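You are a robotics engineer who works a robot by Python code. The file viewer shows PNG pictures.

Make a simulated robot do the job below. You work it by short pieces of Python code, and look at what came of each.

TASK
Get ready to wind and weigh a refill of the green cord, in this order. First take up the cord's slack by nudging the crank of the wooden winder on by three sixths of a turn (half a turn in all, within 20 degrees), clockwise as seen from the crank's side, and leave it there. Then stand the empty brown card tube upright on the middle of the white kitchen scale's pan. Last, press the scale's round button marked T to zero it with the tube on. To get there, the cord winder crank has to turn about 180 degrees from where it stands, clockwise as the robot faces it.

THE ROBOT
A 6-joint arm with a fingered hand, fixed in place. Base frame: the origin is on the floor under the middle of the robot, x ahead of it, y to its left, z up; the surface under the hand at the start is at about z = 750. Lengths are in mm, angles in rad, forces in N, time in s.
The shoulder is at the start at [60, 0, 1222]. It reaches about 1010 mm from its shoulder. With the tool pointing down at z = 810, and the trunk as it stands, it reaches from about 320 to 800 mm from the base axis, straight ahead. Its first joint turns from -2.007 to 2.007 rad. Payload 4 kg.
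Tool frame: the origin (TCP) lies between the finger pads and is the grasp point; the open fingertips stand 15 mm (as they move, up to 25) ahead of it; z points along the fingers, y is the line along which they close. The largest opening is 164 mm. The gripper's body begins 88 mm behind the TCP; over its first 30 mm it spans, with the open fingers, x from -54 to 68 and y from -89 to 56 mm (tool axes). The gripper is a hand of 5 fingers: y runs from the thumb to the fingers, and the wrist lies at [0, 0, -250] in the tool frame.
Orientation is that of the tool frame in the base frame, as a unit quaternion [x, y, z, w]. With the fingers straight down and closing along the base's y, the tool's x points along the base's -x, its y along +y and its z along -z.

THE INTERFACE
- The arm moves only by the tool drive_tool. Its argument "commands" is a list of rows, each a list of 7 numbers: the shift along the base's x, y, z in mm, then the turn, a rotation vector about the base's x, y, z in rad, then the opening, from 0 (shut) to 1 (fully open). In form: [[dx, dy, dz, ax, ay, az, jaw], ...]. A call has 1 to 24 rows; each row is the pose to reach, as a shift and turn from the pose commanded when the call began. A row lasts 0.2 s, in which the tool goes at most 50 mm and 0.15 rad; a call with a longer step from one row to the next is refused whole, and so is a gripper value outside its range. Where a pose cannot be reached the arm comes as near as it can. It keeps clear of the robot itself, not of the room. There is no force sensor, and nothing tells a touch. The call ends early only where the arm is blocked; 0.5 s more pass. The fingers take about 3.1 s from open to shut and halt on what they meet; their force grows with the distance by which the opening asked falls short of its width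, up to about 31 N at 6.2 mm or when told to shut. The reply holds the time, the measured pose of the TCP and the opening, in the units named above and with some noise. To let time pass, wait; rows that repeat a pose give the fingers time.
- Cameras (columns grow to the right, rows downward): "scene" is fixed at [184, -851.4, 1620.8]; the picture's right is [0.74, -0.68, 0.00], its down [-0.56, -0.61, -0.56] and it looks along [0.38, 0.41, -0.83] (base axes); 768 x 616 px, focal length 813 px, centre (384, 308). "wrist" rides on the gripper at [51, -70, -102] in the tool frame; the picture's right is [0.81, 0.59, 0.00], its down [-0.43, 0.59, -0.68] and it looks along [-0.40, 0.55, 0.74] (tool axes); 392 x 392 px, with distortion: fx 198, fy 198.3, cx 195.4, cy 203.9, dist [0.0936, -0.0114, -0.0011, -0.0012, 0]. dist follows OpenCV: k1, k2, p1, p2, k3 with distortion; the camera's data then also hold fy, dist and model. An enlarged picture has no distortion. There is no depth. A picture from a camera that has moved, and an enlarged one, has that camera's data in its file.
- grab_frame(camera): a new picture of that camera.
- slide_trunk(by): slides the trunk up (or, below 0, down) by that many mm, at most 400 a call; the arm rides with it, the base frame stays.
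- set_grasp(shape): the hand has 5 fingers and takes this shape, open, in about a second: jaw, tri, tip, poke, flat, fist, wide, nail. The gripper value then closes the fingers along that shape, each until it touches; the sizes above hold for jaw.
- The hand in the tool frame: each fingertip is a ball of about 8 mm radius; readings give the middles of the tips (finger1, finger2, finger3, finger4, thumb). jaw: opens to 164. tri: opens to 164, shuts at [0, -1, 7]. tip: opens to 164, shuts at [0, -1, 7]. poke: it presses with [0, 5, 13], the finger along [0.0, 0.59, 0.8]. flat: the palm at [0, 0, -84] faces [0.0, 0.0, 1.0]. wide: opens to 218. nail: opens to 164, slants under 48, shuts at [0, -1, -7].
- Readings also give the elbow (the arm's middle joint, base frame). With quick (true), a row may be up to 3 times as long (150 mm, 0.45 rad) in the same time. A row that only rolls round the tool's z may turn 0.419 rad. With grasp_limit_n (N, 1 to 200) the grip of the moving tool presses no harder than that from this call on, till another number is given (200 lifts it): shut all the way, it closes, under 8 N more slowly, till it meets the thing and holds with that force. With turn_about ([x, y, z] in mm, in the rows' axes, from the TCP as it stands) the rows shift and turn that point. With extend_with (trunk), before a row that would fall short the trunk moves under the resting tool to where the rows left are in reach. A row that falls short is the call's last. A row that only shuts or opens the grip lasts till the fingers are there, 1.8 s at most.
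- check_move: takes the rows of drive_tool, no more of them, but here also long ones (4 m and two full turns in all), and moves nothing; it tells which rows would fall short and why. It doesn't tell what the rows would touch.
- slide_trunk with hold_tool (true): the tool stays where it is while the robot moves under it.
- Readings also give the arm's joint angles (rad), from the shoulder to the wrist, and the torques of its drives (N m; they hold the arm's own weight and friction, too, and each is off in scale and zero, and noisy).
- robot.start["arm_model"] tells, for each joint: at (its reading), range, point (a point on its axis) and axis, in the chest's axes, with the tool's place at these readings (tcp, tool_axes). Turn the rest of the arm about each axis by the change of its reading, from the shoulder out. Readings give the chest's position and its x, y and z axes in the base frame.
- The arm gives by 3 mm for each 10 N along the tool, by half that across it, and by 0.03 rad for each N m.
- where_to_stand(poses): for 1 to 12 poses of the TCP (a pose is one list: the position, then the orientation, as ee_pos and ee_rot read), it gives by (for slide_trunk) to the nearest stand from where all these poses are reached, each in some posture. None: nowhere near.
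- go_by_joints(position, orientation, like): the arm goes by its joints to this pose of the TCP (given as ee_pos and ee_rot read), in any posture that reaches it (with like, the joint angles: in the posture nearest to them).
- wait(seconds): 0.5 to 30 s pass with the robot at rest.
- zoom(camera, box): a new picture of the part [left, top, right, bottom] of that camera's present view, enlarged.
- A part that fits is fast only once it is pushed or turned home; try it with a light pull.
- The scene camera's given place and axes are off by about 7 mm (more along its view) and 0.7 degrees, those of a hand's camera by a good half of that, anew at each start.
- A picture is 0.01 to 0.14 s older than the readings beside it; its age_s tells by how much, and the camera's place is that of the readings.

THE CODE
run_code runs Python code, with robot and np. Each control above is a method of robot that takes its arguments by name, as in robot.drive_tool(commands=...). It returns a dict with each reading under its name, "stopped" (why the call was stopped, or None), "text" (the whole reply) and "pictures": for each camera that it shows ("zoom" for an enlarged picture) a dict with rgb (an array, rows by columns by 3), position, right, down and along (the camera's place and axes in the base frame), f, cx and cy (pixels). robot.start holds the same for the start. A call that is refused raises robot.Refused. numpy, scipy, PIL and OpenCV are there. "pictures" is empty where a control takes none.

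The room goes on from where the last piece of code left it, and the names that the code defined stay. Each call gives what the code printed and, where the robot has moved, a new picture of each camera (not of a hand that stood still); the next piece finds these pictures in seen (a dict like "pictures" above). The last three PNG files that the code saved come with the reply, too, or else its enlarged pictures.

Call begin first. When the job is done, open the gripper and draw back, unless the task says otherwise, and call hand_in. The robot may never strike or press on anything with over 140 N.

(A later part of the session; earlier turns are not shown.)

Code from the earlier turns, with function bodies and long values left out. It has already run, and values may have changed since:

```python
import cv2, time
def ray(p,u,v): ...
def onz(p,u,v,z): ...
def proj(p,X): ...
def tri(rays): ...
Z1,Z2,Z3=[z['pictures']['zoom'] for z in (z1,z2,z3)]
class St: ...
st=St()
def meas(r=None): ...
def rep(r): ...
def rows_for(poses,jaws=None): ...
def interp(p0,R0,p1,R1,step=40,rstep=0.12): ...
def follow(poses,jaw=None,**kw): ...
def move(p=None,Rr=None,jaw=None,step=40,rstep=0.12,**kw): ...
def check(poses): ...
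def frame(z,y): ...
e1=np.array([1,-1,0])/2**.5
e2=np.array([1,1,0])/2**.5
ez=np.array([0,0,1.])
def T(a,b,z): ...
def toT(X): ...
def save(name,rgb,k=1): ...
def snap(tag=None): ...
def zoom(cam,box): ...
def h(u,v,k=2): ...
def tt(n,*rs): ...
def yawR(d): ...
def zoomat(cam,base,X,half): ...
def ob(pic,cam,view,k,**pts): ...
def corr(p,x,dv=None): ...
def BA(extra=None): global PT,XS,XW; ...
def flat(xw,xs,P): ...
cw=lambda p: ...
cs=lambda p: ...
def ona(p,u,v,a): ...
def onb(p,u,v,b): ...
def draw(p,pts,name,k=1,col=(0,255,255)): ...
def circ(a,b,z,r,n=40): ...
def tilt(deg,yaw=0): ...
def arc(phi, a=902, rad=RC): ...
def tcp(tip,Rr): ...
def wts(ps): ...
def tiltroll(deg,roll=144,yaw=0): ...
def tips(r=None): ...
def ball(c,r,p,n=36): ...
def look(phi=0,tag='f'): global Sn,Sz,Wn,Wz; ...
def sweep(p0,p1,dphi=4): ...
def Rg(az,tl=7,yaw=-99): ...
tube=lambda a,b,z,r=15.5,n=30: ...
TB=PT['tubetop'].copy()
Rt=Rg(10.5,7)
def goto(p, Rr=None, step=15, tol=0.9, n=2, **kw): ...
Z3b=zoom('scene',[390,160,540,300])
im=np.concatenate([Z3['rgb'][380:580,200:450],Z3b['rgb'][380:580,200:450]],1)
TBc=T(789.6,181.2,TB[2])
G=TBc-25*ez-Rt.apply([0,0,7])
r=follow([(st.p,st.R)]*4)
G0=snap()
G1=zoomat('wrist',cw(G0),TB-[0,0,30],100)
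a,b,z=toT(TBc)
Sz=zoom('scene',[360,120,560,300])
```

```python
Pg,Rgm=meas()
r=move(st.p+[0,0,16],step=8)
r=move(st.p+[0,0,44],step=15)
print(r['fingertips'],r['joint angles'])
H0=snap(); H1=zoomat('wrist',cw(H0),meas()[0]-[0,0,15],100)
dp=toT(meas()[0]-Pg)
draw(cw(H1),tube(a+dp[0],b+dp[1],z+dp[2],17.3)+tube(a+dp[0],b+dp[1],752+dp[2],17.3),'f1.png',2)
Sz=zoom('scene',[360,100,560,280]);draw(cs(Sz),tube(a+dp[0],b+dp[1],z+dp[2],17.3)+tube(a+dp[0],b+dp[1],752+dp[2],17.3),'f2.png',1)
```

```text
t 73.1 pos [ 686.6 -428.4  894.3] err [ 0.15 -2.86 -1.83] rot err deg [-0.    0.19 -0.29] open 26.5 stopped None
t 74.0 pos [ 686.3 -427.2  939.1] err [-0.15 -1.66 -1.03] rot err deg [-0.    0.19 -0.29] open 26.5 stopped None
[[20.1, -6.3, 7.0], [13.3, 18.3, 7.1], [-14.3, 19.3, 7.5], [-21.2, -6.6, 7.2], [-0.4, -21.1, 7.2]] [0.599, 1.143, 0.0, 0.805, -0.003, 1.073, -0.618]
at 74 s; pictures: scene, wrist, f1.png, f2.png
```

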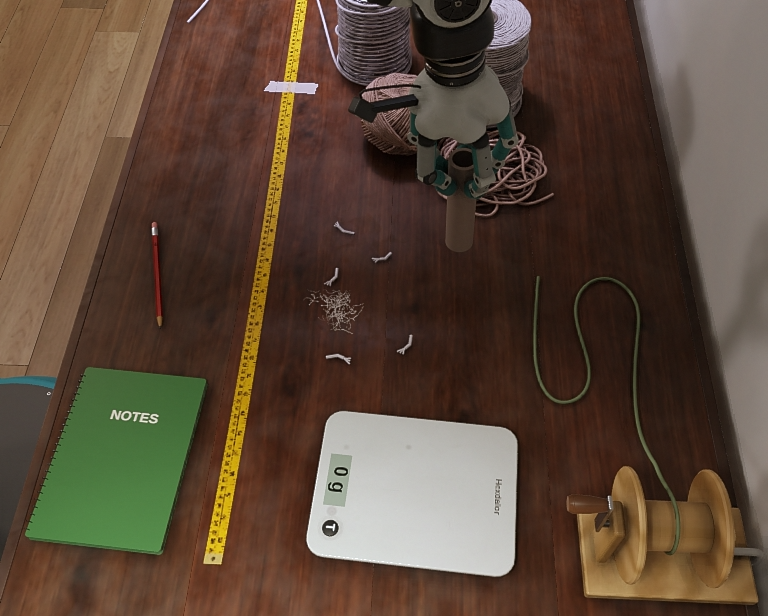

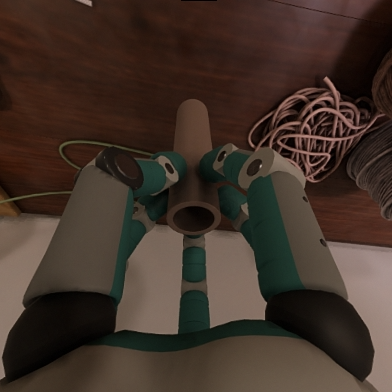

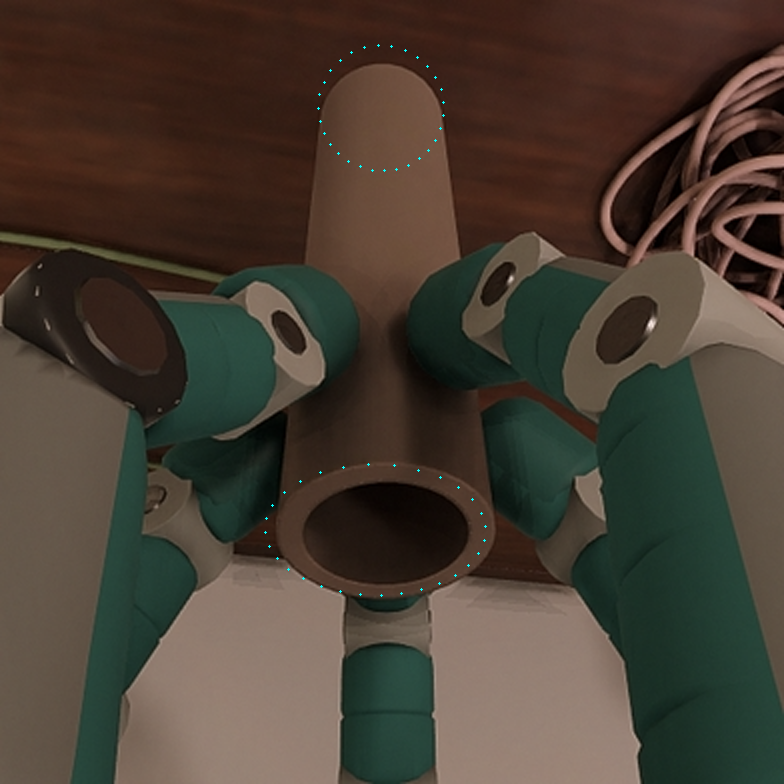

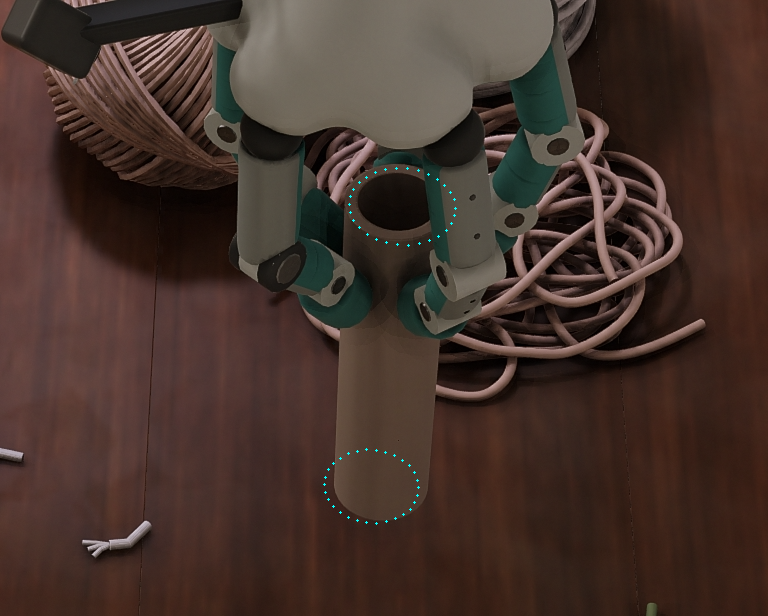

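```python
ZS=PT['spot'][2]
g=cv2.cvtColor(np.asarray(Z2['rgb'],np.uint8),cv2.COLOR_RGB2GRAY)
cnt=max(cv2.findContours((g>120).astype(np.uint8),cv2.RETR_EXTERNAL,cv2.CHAIN_APPROX_NONE)[0],key=cv2.contourArea)[:,0]
Q=np.array([toT(onz(cs(Z2),u,v,ZS))[:2] for u,v in cnt[::3]],np.float32)
rect=cv2.minAreaRect(Q);print(rect,ZS)
SC=T(rect[0][0],rect[0][1],ZS)
Rs=Rg(-13,4.8)
tgt=SC+2*e1+[0,0,170]-Rs.apply([0,0,7])
off=st.p-meas()[0]
mid=T(765,30,942)
ps=interp(st.p,st.R,mid+off,Rg(-1,6),step=25)+interp(mid+off,Rg(-1,6),tgt+off,Rs,step=25)
check(ps+[(tgt+off-[0,0,50],Rs)])
r=follow(ps); print(r['joint angles'],toT(meas()[0]),toT(tgt))
H0=snap(); H1=zoomat('wrist',cw(H0),meas()[0]-[0,0,15],100)
Sz=zoom('scene',[300,340,540,580])
def tubeaxis():
    p,Rm=meas(); c=p+Rm.apply([0,0,7]); return toT(c)
c=tubeaxis();print(c)
pts=tube(c[0],c[1],c[2]+25,17.3)+tube(c[0],c[1],c[2]-120,17.3)
draw(cw(H1),pts,'f1.png',2);draw(cs(Sz),pts+[SC],'f2.png',1)
```

```text
((746.2255249023438, -131.3341522216797), (169.76333618164062, 218.5321502685547), 85.99381256103516) 769.4218622643375
every row is in reach
fingertips at the last pose, as now bent (base frame): [[438.0, -601.0, 887.0], [458.0, -617.0, 889.0], [449.0, -642.0, 890.0], [422.0, -640.0, 889.0], [417.0, -615.0, 887.0]]
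t 77.1 pos [ 437.1 -621.3  943.9] err [ 1.05 -1.52 -3.53] rot err deg [ 0.01 -0.06 -0.04] open 26.5 stopped None
[1.025, 1.031, 0.0, 0.997, 0.0, 1.028, -0.642] [ 748.4  -130.25  943.9 ] [ 747.65 -131.2   946.4 ]
[ 748.98 -130.38  936.92]
at 77 s; pictures: scene, wrist, f1.png, f2.png
```

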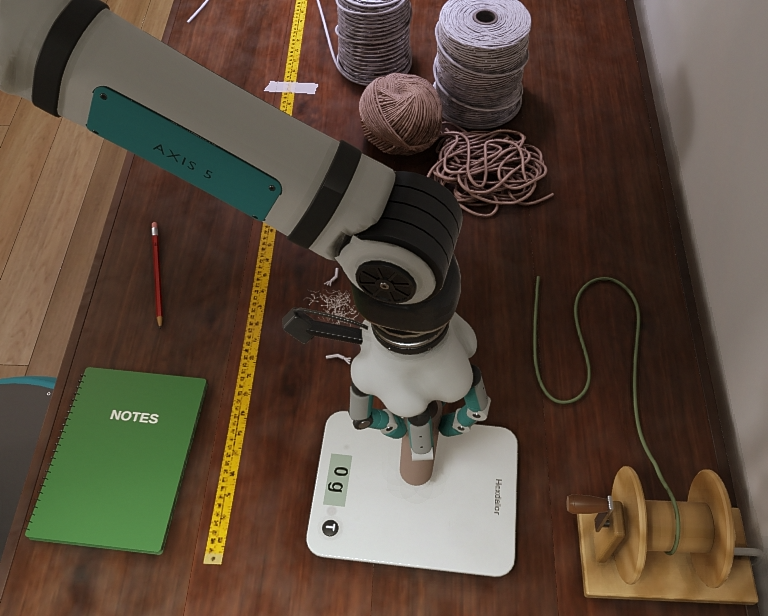

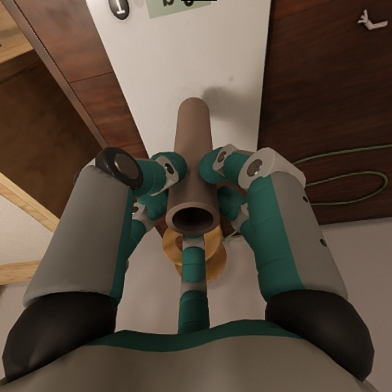

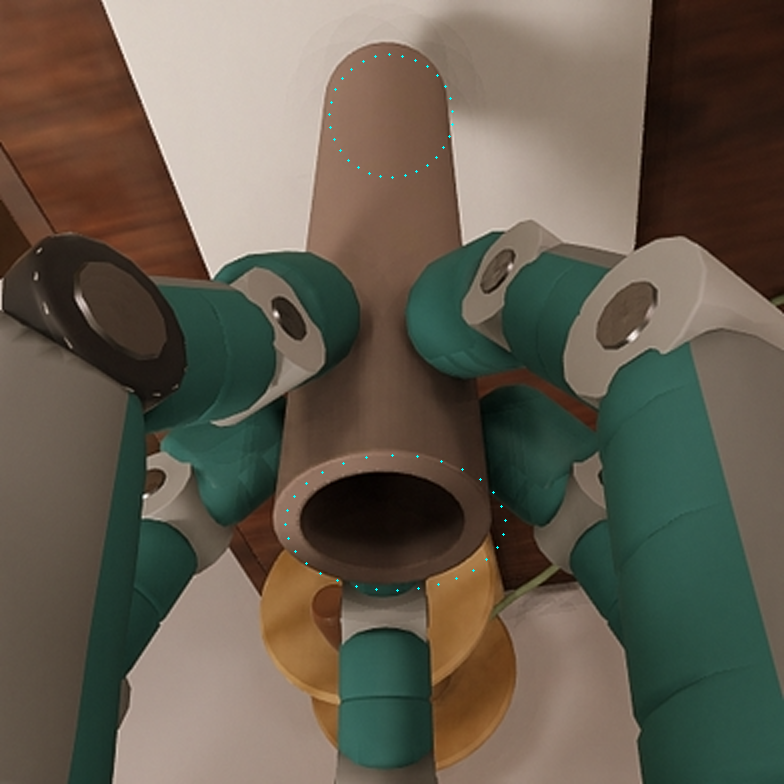

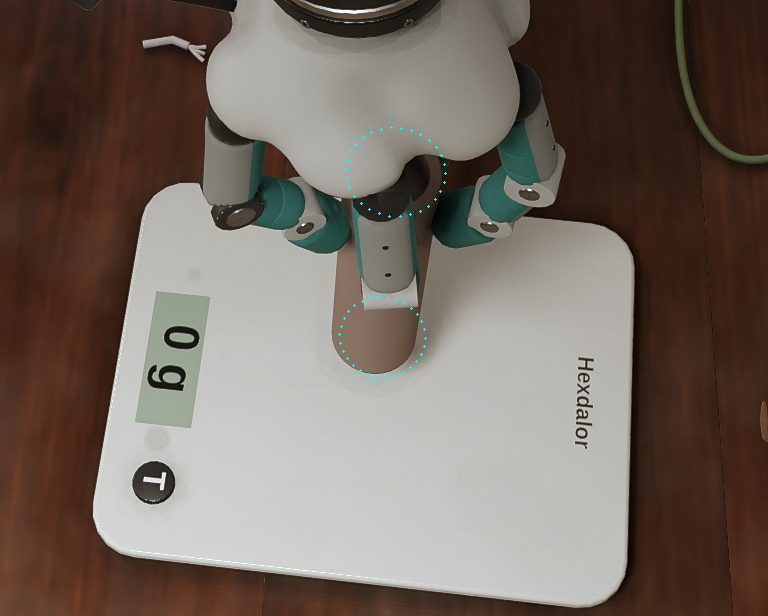

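```python
Rs=Rg(-13,5.4)
r=goto(T(749.5,-130.3,904),Rs,step=10,tol=2,n=1)
def lcd():
    return zoom('scene',[300,440,450,560])['rgb']
ims=[];
for k in range(3):
    r=move(st.p-[0,0,2.0]); r=robot.wait(seconds=0.5); st.last=r
    print(toT(meas()[0]),r['joint torques']); ims.append(lcd())
save('l.png',np.concatenate(ims,1),0.66)
```

```text
t 78.3 pos [ 437.9 -622.5  906.2] err [ 1.11 -1.9  -1.33] rot err deg [0.24 0.07 0.05] open 26.5 stopped None
t 78.7 pos [ 437.7 -621.2  903.4] err [ 0.97 -0.99 -1.93] rot err deg [0.17 0.17 0.05] open 26.5 stopped None
at [ 748.76 -129.75  903.4 ] want [ 749.5 -130.3  904. ]
t 79.3 pos [ 438.6 -623.   901.6] err [ 1.87 -2.79 -1.73] rot err deg [0.17 0.17 0.05] open 26.6 stopped None
[ 750.45 -130.32  901.8 ] [0.26, -30.61, -0.9, -10.61, -0.33, -0.12, 0.15]
t 80.4 pos [ 435.8 -622.4  898.9] err [-0.93 -2.19 -2.43] rot err deg [0.17 0.17 0.05] open 26.6 stopped None
[ 748.33 -131.88  898.9 ] [0.45, -30.55, -0.8, -10.58, -0.31, -0.1, 0.17]
t 81.6 pos [ 438.6 -621.9  896. ] err [ 1.87 -1.69 -3.33] rot err deg [0.17 0.17 0.05] open 26.6 stopped None
[ 749.82 -129.68  895.9 ] [0.56, -30.83, -0.9, -10.26, -0.31, -0.13, 0.16]
at 82 s; pictures: scene, wrist, l.png
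```

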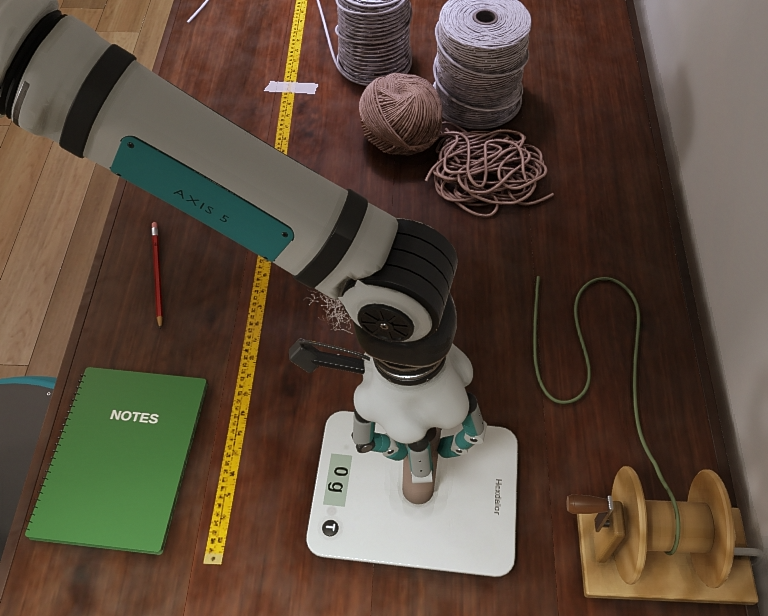

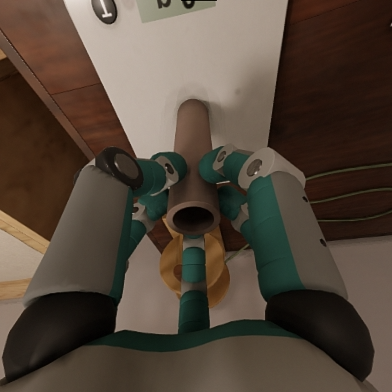

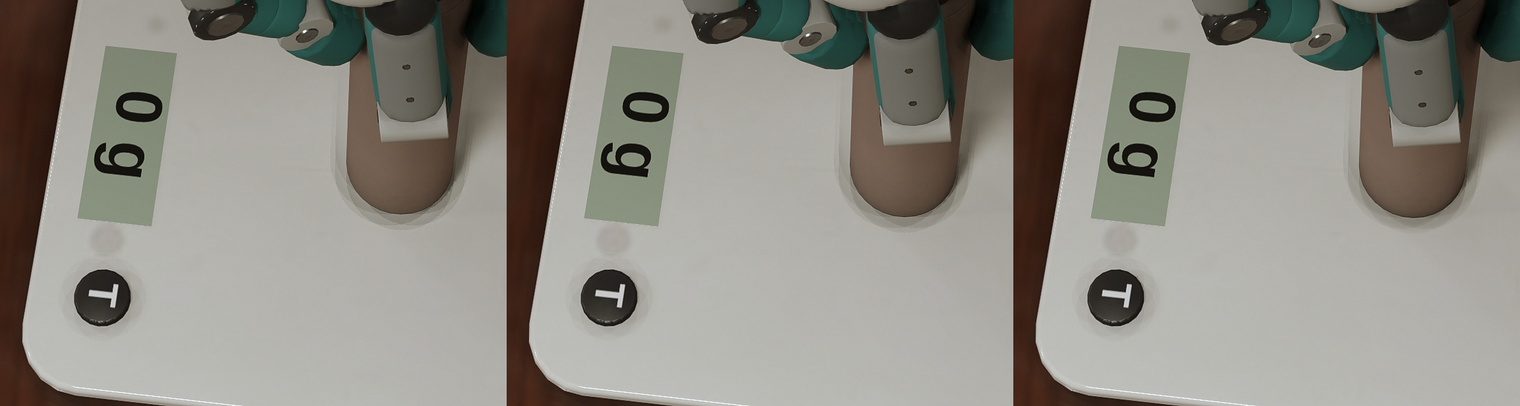

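```python
ref=ims[-1][60:350,110:280].astype(float)
ims=[]
for k in range(3):
    r=move(st.p-[0,0,1.5]); r=robot.wait(seconds=0.5); st.last=r
    im=lcd(); ims.append(im)
    d=(np.abs(im[60:350,110:280]-ref).max(2)>50).sum()
    print(toT(meas()[0]),r['joint torques'],d)
    if d>300: break
save('l.png',np.concatenate(ims,1),0.66)
```

```text
t 82.7 pos [ 437.  -621.4  896.3] err [ 0.27 -1.19 -1.53] rot err deg [0.17 0.17 0.05] open 26.6 stopped None
[ 748.33 -130.32  896.3 ] [0.36, -30.86, -0.7, -10.23, -0.33, -0.14, 0.15] 1090
at 83 s; pictures: scene, wrist, l.png
```

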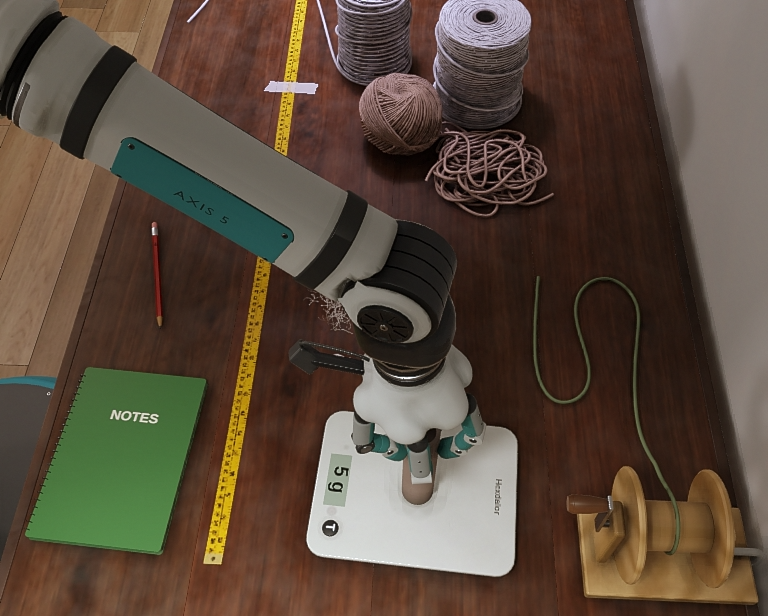

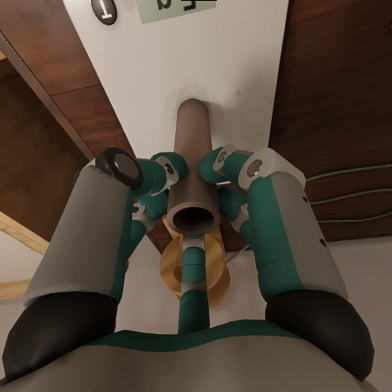

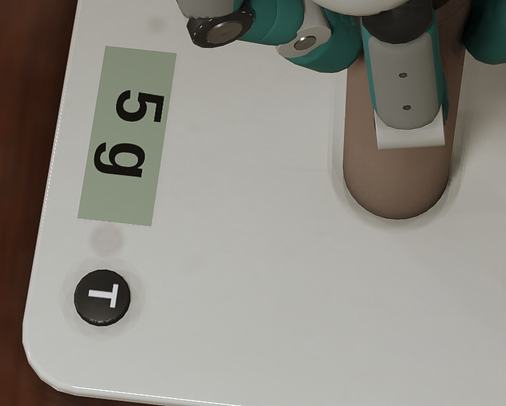

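```python
js=[0.17,0.19,0.21,0.23,0.25,0.28,0.31,0.35,0.4,0.45,0.5,0.55,0.6,0.6,0.6]
r=robot.drive_tool(commands=[[0,0,0,0,0,0,j] for j in js]); st.jaw=0.6; rep(r)
r=robot.wait(seconds=1); st.last=r
save('l.png',zoom('scene',[300,380,540,580])['rgb'])
```

```text
t 88.9 pos [ 437.  -621.3  896.4] err [ 0.27 -1.09 -1.43] rot err deg [0.17 0.17 0.05] open 97.9 stopped None
at 90 s; pictures: scene, wrist, l.png
```

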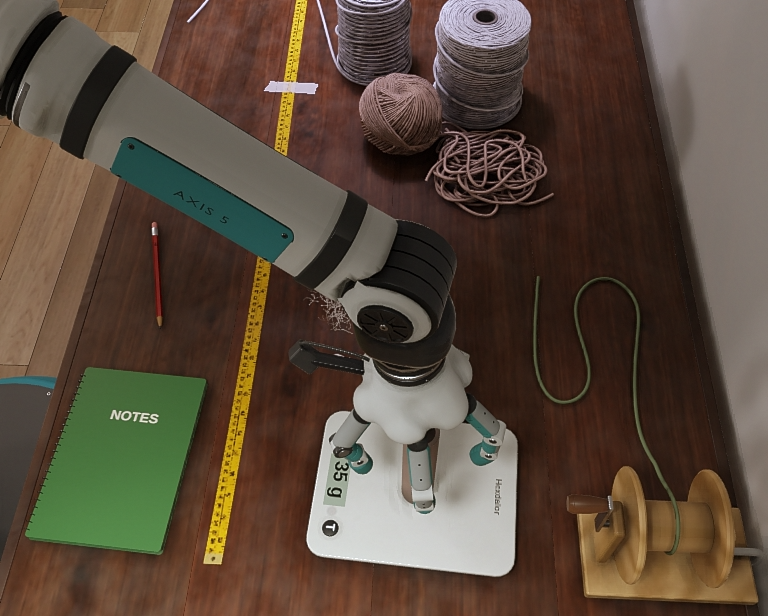

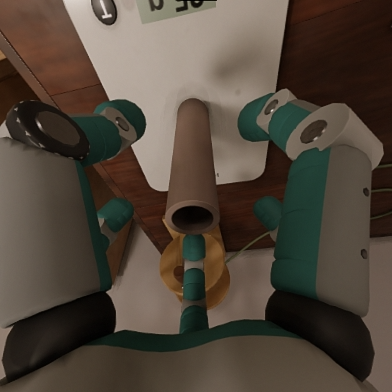

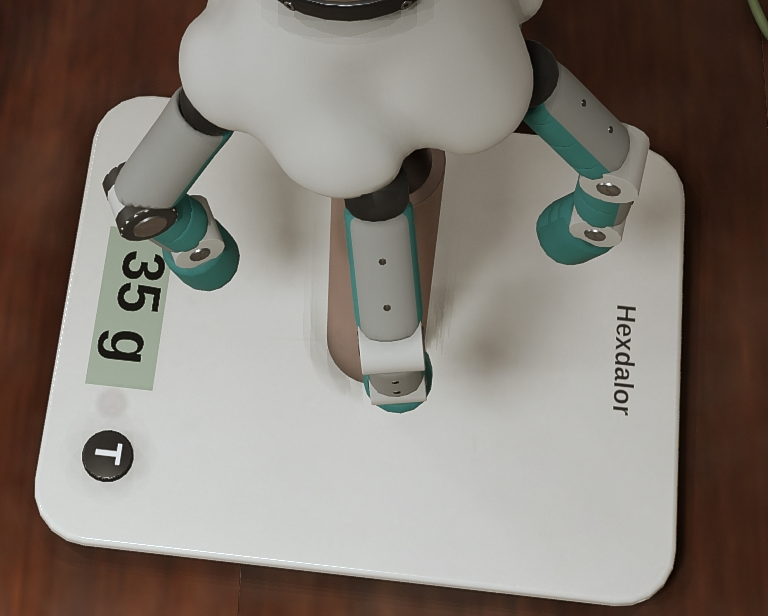

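```python
r=move(st.p+[0,0,85],step=15)
Rp=Rg(28,7,-135)
r=move(T(640,-185,985),Rp,step=25)
I0=snap(); I1=zoomat('wrist',cw(I0),T(705,-155,790),75)
r=robot.set_grasp(shape='poke'); r=robot.wait(seconds=2); st.last=r; print(r['text'])
Sz=zoom('scene',[290,380,540,590])
c=toT(SC)
draw(cs(Sz),tube(c[0],c[1],ZS,17.3)+tube(c[0],c[1],ZS+145,17.3),'f2.png',1)
draw(cw(I1),tube(c[0],c[1],ZS,17.3)+tube(c[0],c[1],ZS+145,17.3)+[PT['T']],'f1.png',2)
```

```text
t 91.5 pos [ 436.7 -621.5  981.4] err [-0.03 -1.29 -1.43] rot err deg [0.17 0.17 0.05] open 97.9 stopped None
t 93.1 pos [ 322.2 -584.2  984.3] err [ 0.47 -0.84 -0.7 ] rot err deg [-0.1   0.13  0.2 ] open 97.9 stopped None
t: 96.7
ee_pos: [322.2, -584.1, 984.5]
ee_rot: [0.802, 0.595, 0.034, 0.049]
opening: 0.2
shape: poke
fingertips: [[26.0, -8.7, -32.6], [16.5, 22.5, -32.5], [-15.6, 21.6, -32.5], [-26.9, -8.2, -32.3], [0.3, -0.6, 5.3]]
joint angles: [1.185, 0.723, 0.0, 1.449, 0.115, 0.894, -0.96]
joint torques: [0.49, -25.68, -0.82, -9.94, -0.17, -0.08, 0.18]
elbow: [157.3, -242.6, 1429.7]
trunk travel left (down, up): [-720.0, 270.0]
chest position: [1.1, -1.2, 1191.7]
chest axes: [[1.0, 0.0, -0.0006], [0.0, 1.0, 0.0014], [0.0006, -0.0014, 1.0]]
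at 97 s; pictures: scene, wrist, f2.png, f1.png
```

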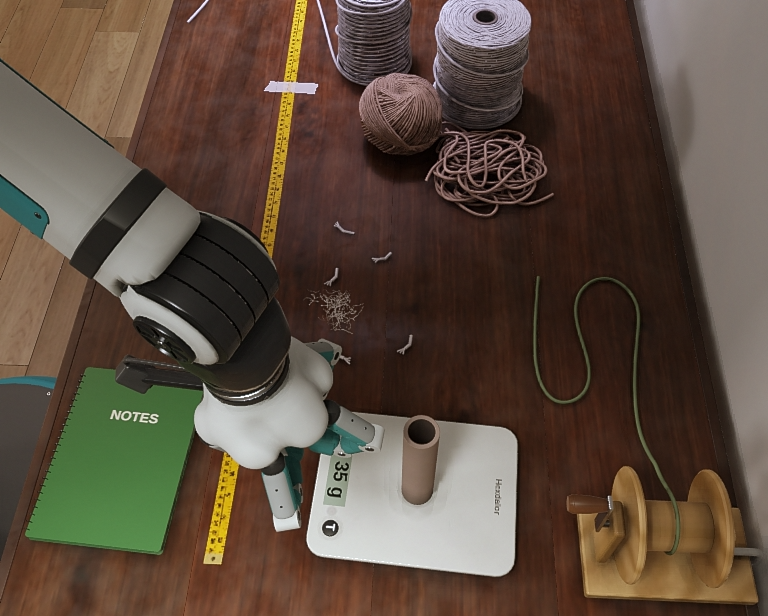

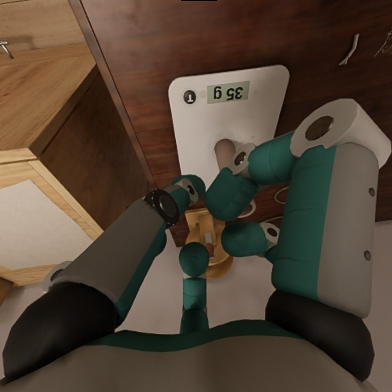

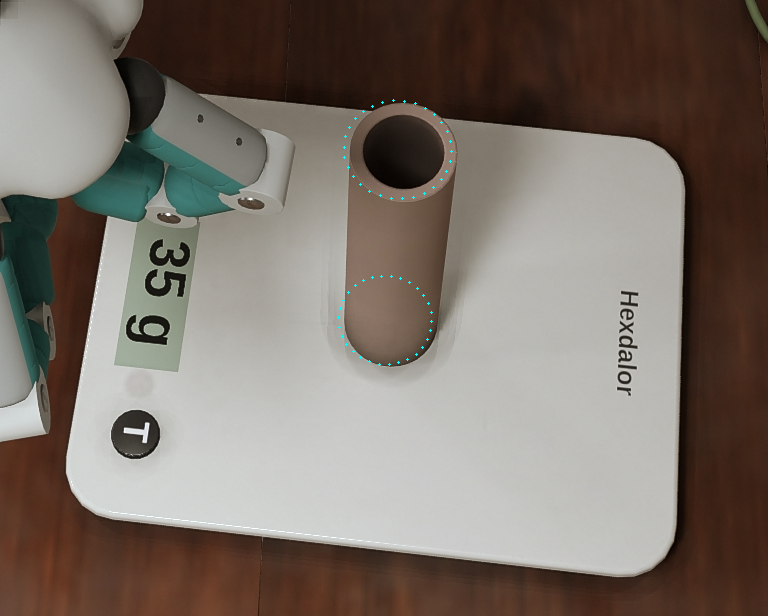

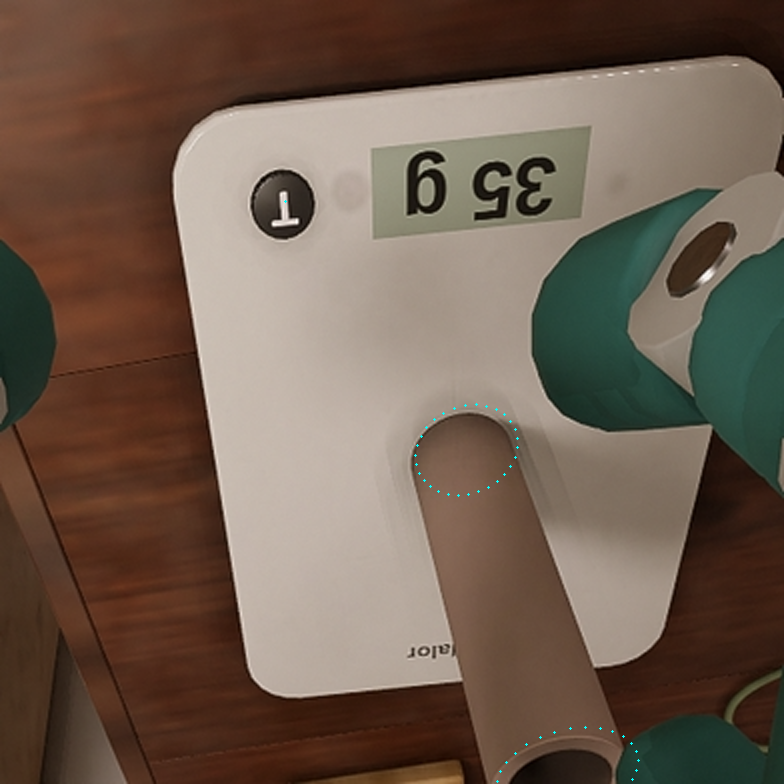

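```python
PP=np.array([0.3,1.5,13.0])
BT=PT['T'].copy()
r=move(BT-15*e1-8*e2+60*ez-Rp.apply(PP),Rp,step=25,jaw=1.0,grasp_limit_n=200)
r=goto(BT+12*ez-Rp.apply(PP),Rp,step=12,tol=2,n=1)
print(r['fingertips'],toT(tips()[4]))
def lookT():
    global Sz,Wz
    Wn=snap(); Wz=zoomat('wrist',cw(Wn),BT,50)
    Sz=zoom('scene',[260,430,460,590])
    draw(cw(Wz),ball(tips()[4],8,cw(Wz),24)+tube(*toT(BT),10),'f1.png',2)
    draw(cs(Sz),ball(tips()[4],8,cs(Sz),24),'f2.png',1)
lookT()
```

```text
t 98.4 pos [ 320.7 -586.2  840.1] err [ 1.87 -0.53 -2.08] rot err deg [0.09 0.27 0.14] open 0.2 stopped None
t 99.7 pos [ 333.9 -590.5  795. ] err [ 0.68 -0.4  -1.25] rot err deg [0.09 0.27 0.14] open 0.2 stopped None
at [ 653.65 -181.44  795.  ] want [ 654.58 -180.69  794.18]
[[26.0, -8.7, -32.6], [16.5, 22.5, -32.5], [-15.6, 21.6, -32.5], [-26.9, -8.2, -32.3], [0.3, -0.6, 5.3]] [ 653.53 -181.17  789.67]
at 100 s; pictures: scene, wrist, f1.png, f2.png
```

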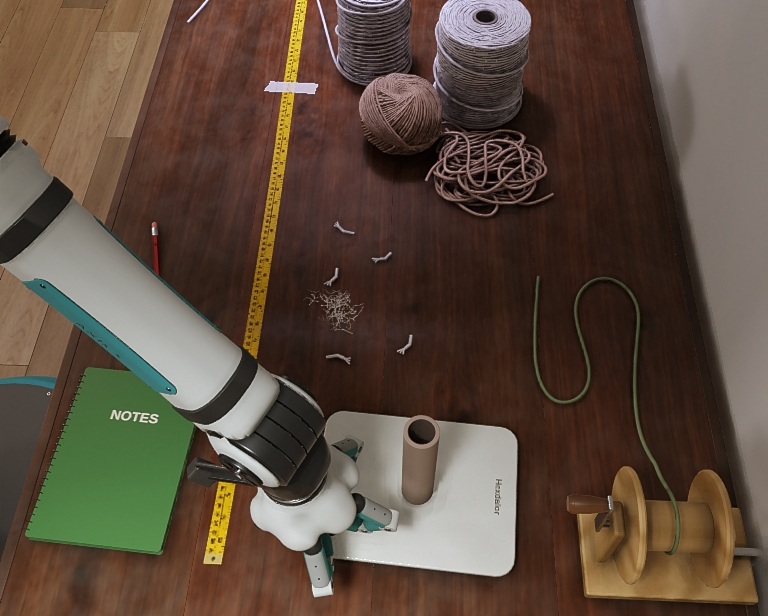

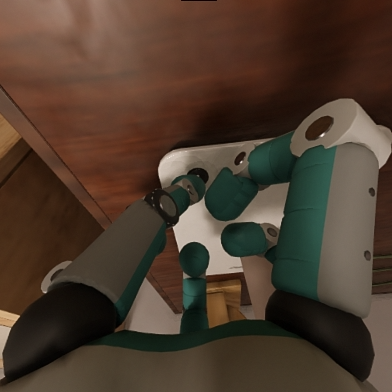

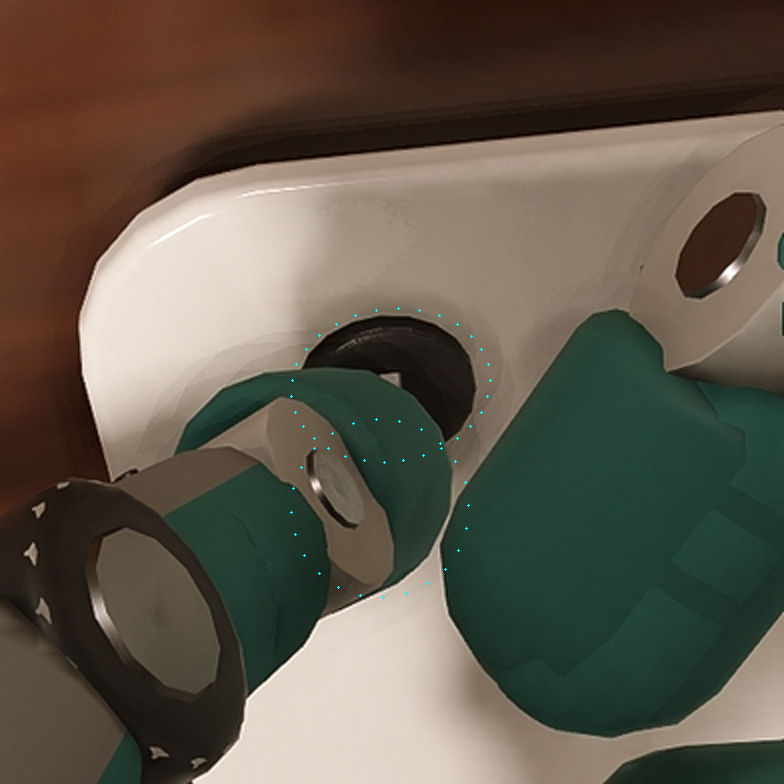

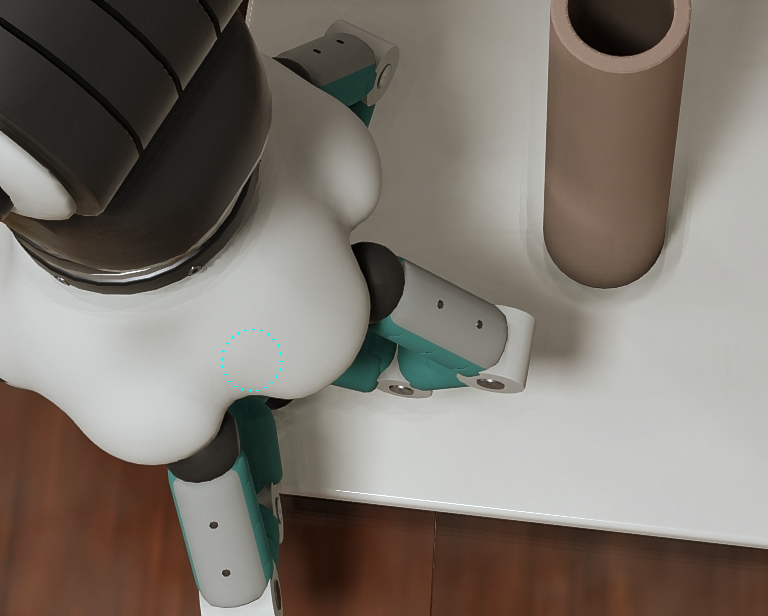

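```python
PP=np.array([0.3,-1.0,13.0])
off=st.p-meas()[0]
base=BT-Rp.apply(PP)+off
ims=[]
for dz in (5,2,0,-1.5,-3):
    r=move(base+dz*ez,step=4)
    p,Rm=meas()
    print('  dz',dz,'pt',toT(p+Rm.apply(PP)),r['fingertips'][4],r['joint torques'])
    ims.append(zoom('wrist',[160,130,280,250])['rgb'])
    if r['fingertips'][4][2]<3.8: break
save('l.png',np.concatenate(ims[-3:],1),1.3)
```

```text
t 100.8 pos [ 336.4 -592.7  787.7] err [-0.39 -1.75 -1.04] rot err deg [0.09 0.27 0.14] open 0.2 stopped None
  dz 5 pt [ 657.3  -180.72  774.67] [0.3, -0.6, 5.3] [0.25, -28.53, -0.83, -8.73, -0.2, -0.05, 0.2]
t 101.9 pos [ 338.6 -593.4  784.1] err [ 1.81 -2.45 -1.64] rot err deg [0.09 0.27 0.14] open 0.2 stopped None
  dz 2 pt [ 659.35 -179.66  771.07] [0.3, -0.6, 5.3] [0.08, -27.63, -0.79, -7.98, -0.22, -0.02, 0.22]
t 102.6 pos [ 337.9 -592.4  783.4] err [ 1.11 -1.45 -0.34] rot err deg [0.09 0.27 0.14] open 0.2 stopped None
  dz 0 pt [ 658.14 -179.44  770.37] [-1.2, 1.1, 5.9] [0.28, -25.57, -0.7, -7.97, -0.09, -0.24, 0.14]
t 103.2 pos [ 337.6 -592.3  783.3] err [ 0.81 -1.35  1.06] rot err deg [0.   0.2  0.14] open 0.2 stopped None
  dz -1.5 pt [ 657.89 -179.59  770.27] [0.4, 2.3, 6.3] [-0.05, -23.46, -0.8, -6.85, 0.01, -0.22, 0.1]
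t 103.9 pos [ 337.5 -592.3  782.9] err [ 0.71 -1.35  2.16] rot err deg [0.   0.2  0.14] open 0.2 stopped None
  dz -3 pt [ 657.82 -179.66  769.87] [-0.4, 1.3, 5.7] [-0.08, -23.34, -0.74, -6.03, -0.04, -0.19, 0.17]
at 104 s; pictures: scene, wrist, l.png
```

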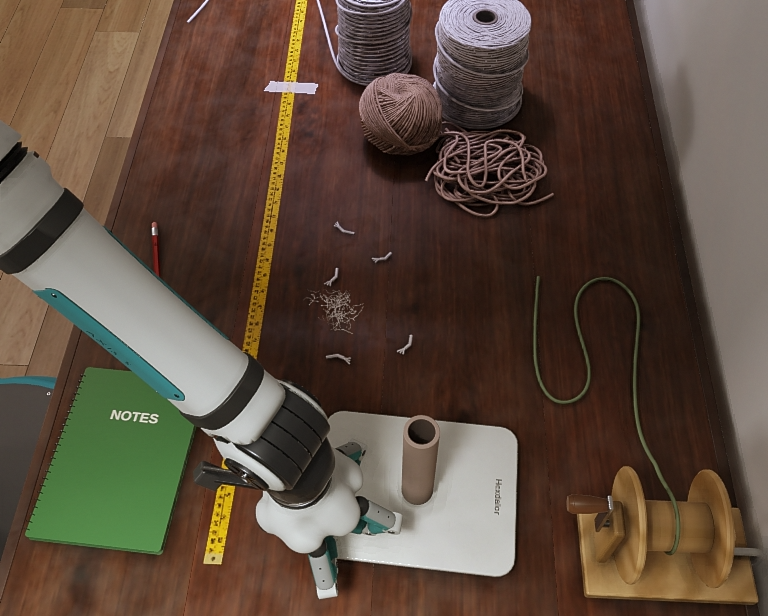

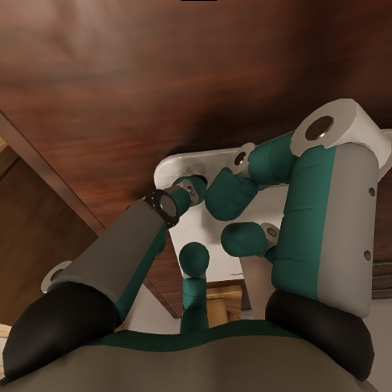

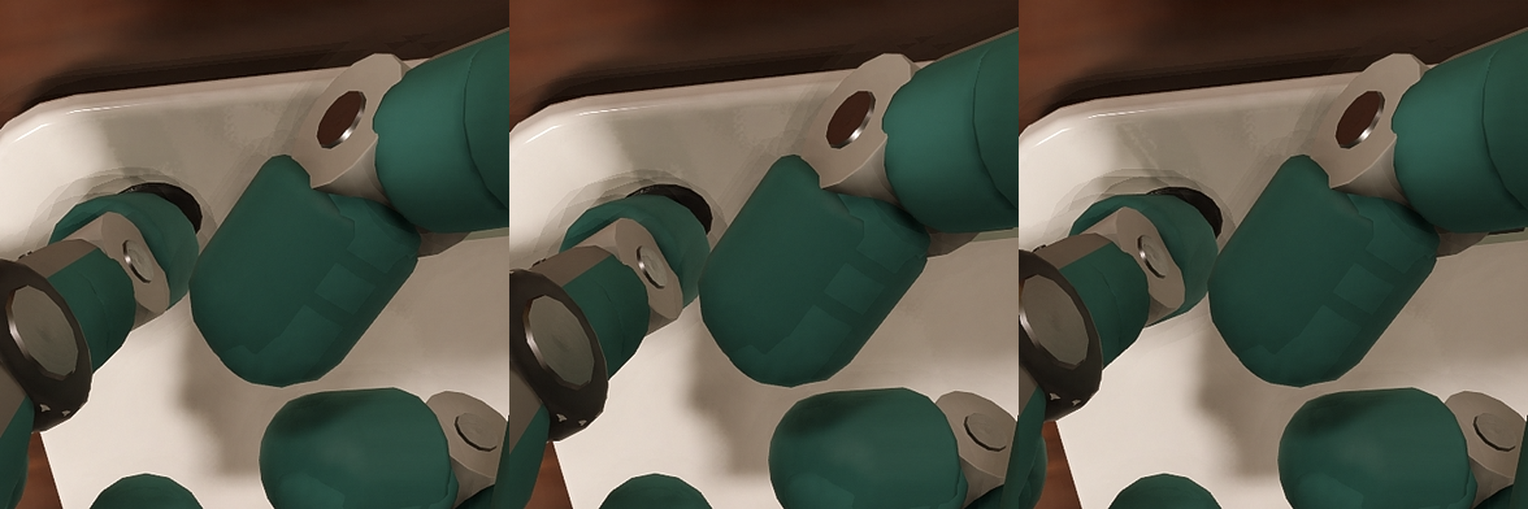

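```python
r=move(st.p+[0,0,30],step=10)
r=move(st.p-60*e1-20*e2+70*ez,step=25)
r=move(st.p-60*e1+60*ez,step=30)
r=robot.wait(seconds=2); st.last=r
Sz=zoom('scene',[290,380,540,590])
draw(cs(Sz),tube(c[0],c[1],ZS,17.3)+tube(c[0],c[1],ZS+145,17.3),'f2.png',1)
```

```text
t 105.0 pos [ 338.  -592.2  809.6] err [ 1.21 -1.25 -1.14] rot err deg [0.09 0.27 0.14] open 0.2 stopped None
t 106.3 pos [ 282.1 -563.   878. ] err [ 1.88 -0.34 -2.74] rot err deg [0.   0.2  0.14] open 0.2 stopped None
t 107.4 pos [ 237.5 -521.   936.4] err [-0.29 -0.76 -4.34] rot err deg [0.   0.2  0.14] open 0.2 stopped None
at 109 s; pictures: scene, wrist, f2.png
```

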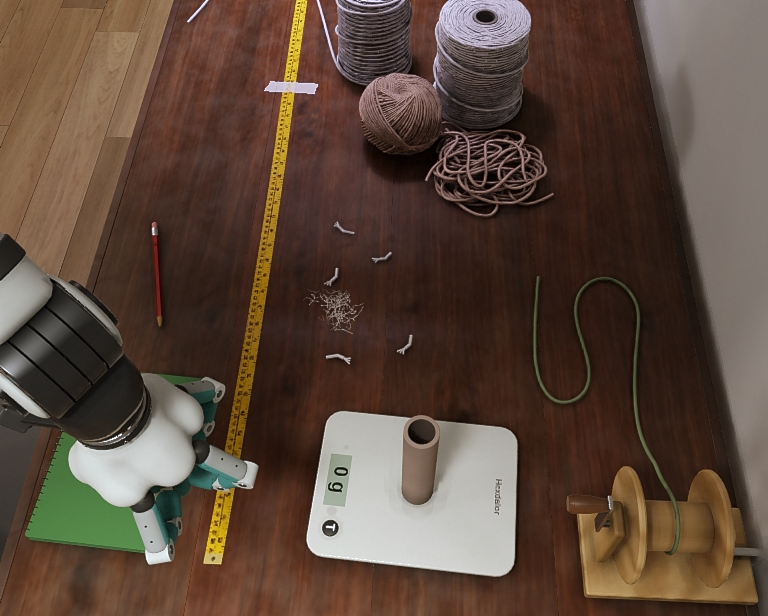

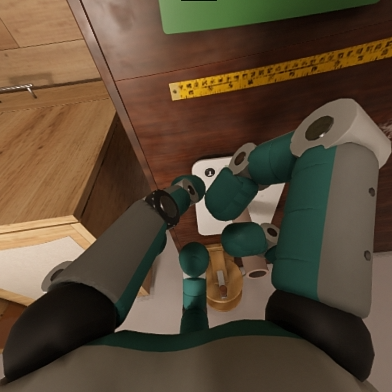

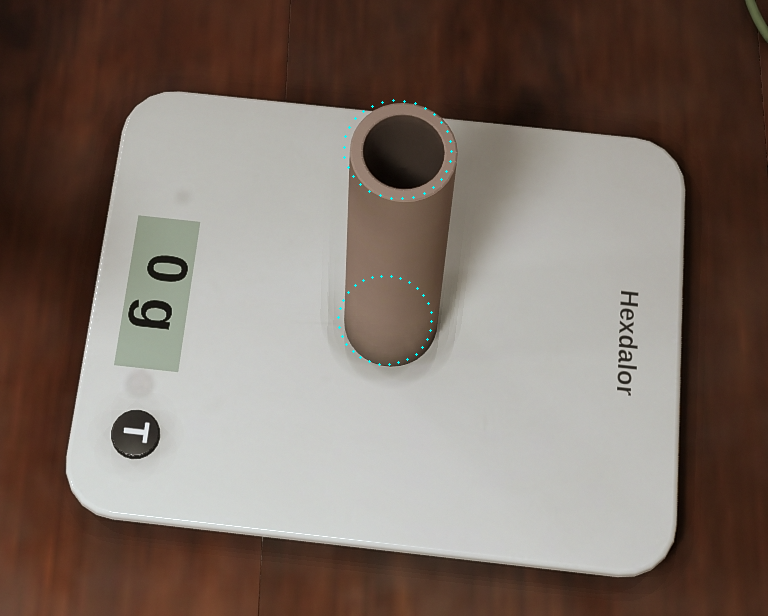

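```python
r=move(st.p+80*ez,step=30)
r=robot.set_grasp(shape='jaw'); st.last=r
r=move(jaw=1.0)
r=robot.wait(seconds=4); rep(r)
Zf=zoom('scene',[535,475,663,578])
k=toT(ona(cs(Zf),*[float(x) for x in proj(cs(Zf),arc(180,a=887.3))[0]],887.3))
kk=toT(PT['knob'])
pts=circ(892.5,kk[1],kk[2]+94,9.3,24)
draw(cs(Zf),pts,'f1.png')
save('f2.png',zoom('scene',[290,380,540,590])['rgb'])
```

```text
t 110.5 pos [ 238.9 -522.1 1016.9] err [ 1.11 -1.86 -3.84] rot err deg [0.09 0.27 0.14] open 0.2 stopped None
t 111.7 pos [ 239.2 -521.9 1016.8] err [ 1.41 -1.66 -3.94] rot err deg [0.09 0.27 0.14] open 163.2 stopped None
t 115.7 pos [ 239.2 -521.9 1016.8] err [ 1.41 -1.66 -3.94] rot err deg [0.09 0.27 0.14] open 163.2 stopped None
at 116 s; pictures: scene, wrist, f1.png, f2.png
```

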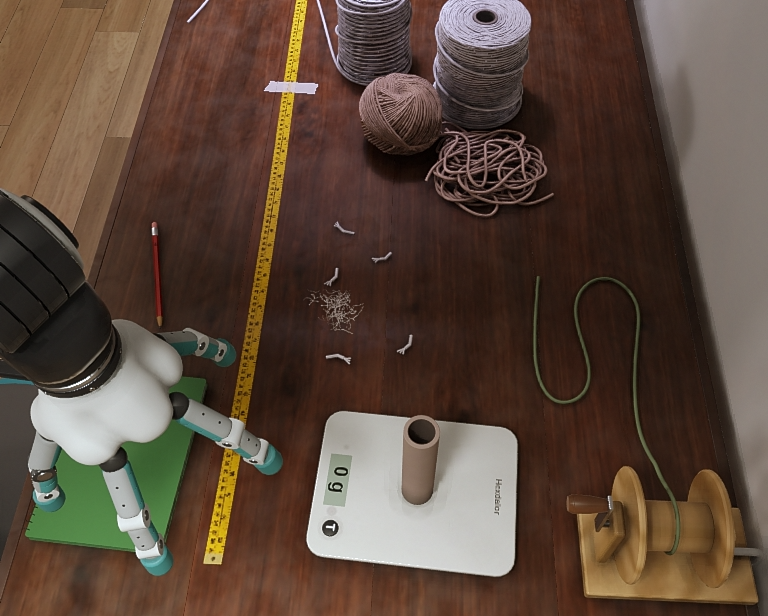

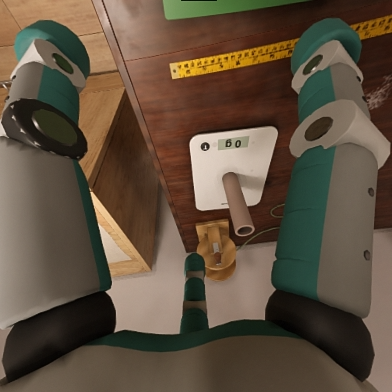

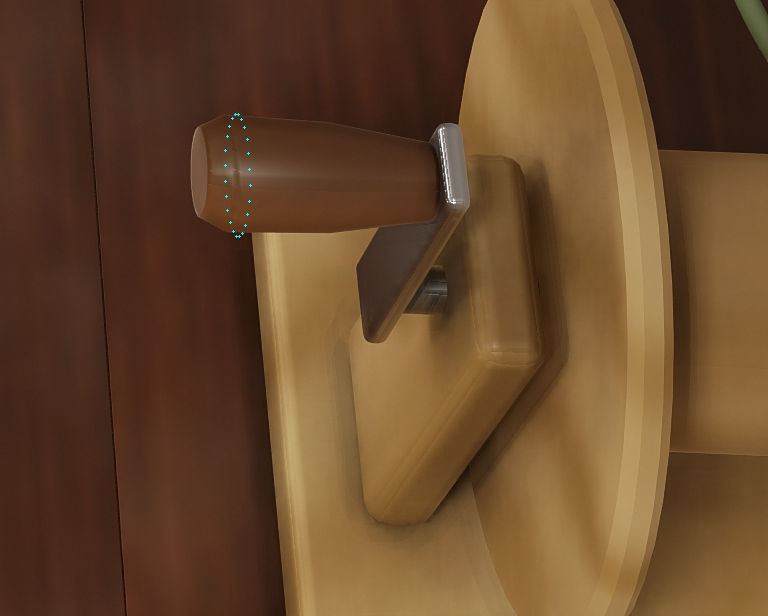

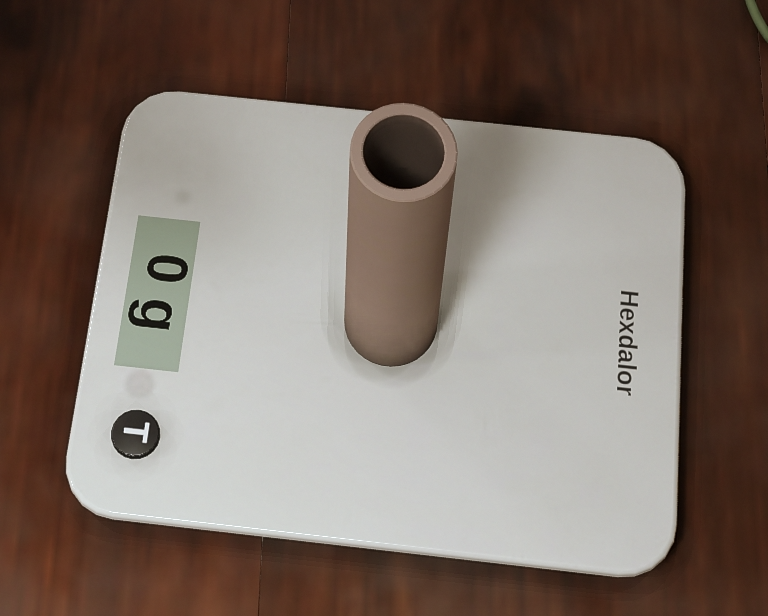

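Request:
hand_in()

```text
Handed in.
```

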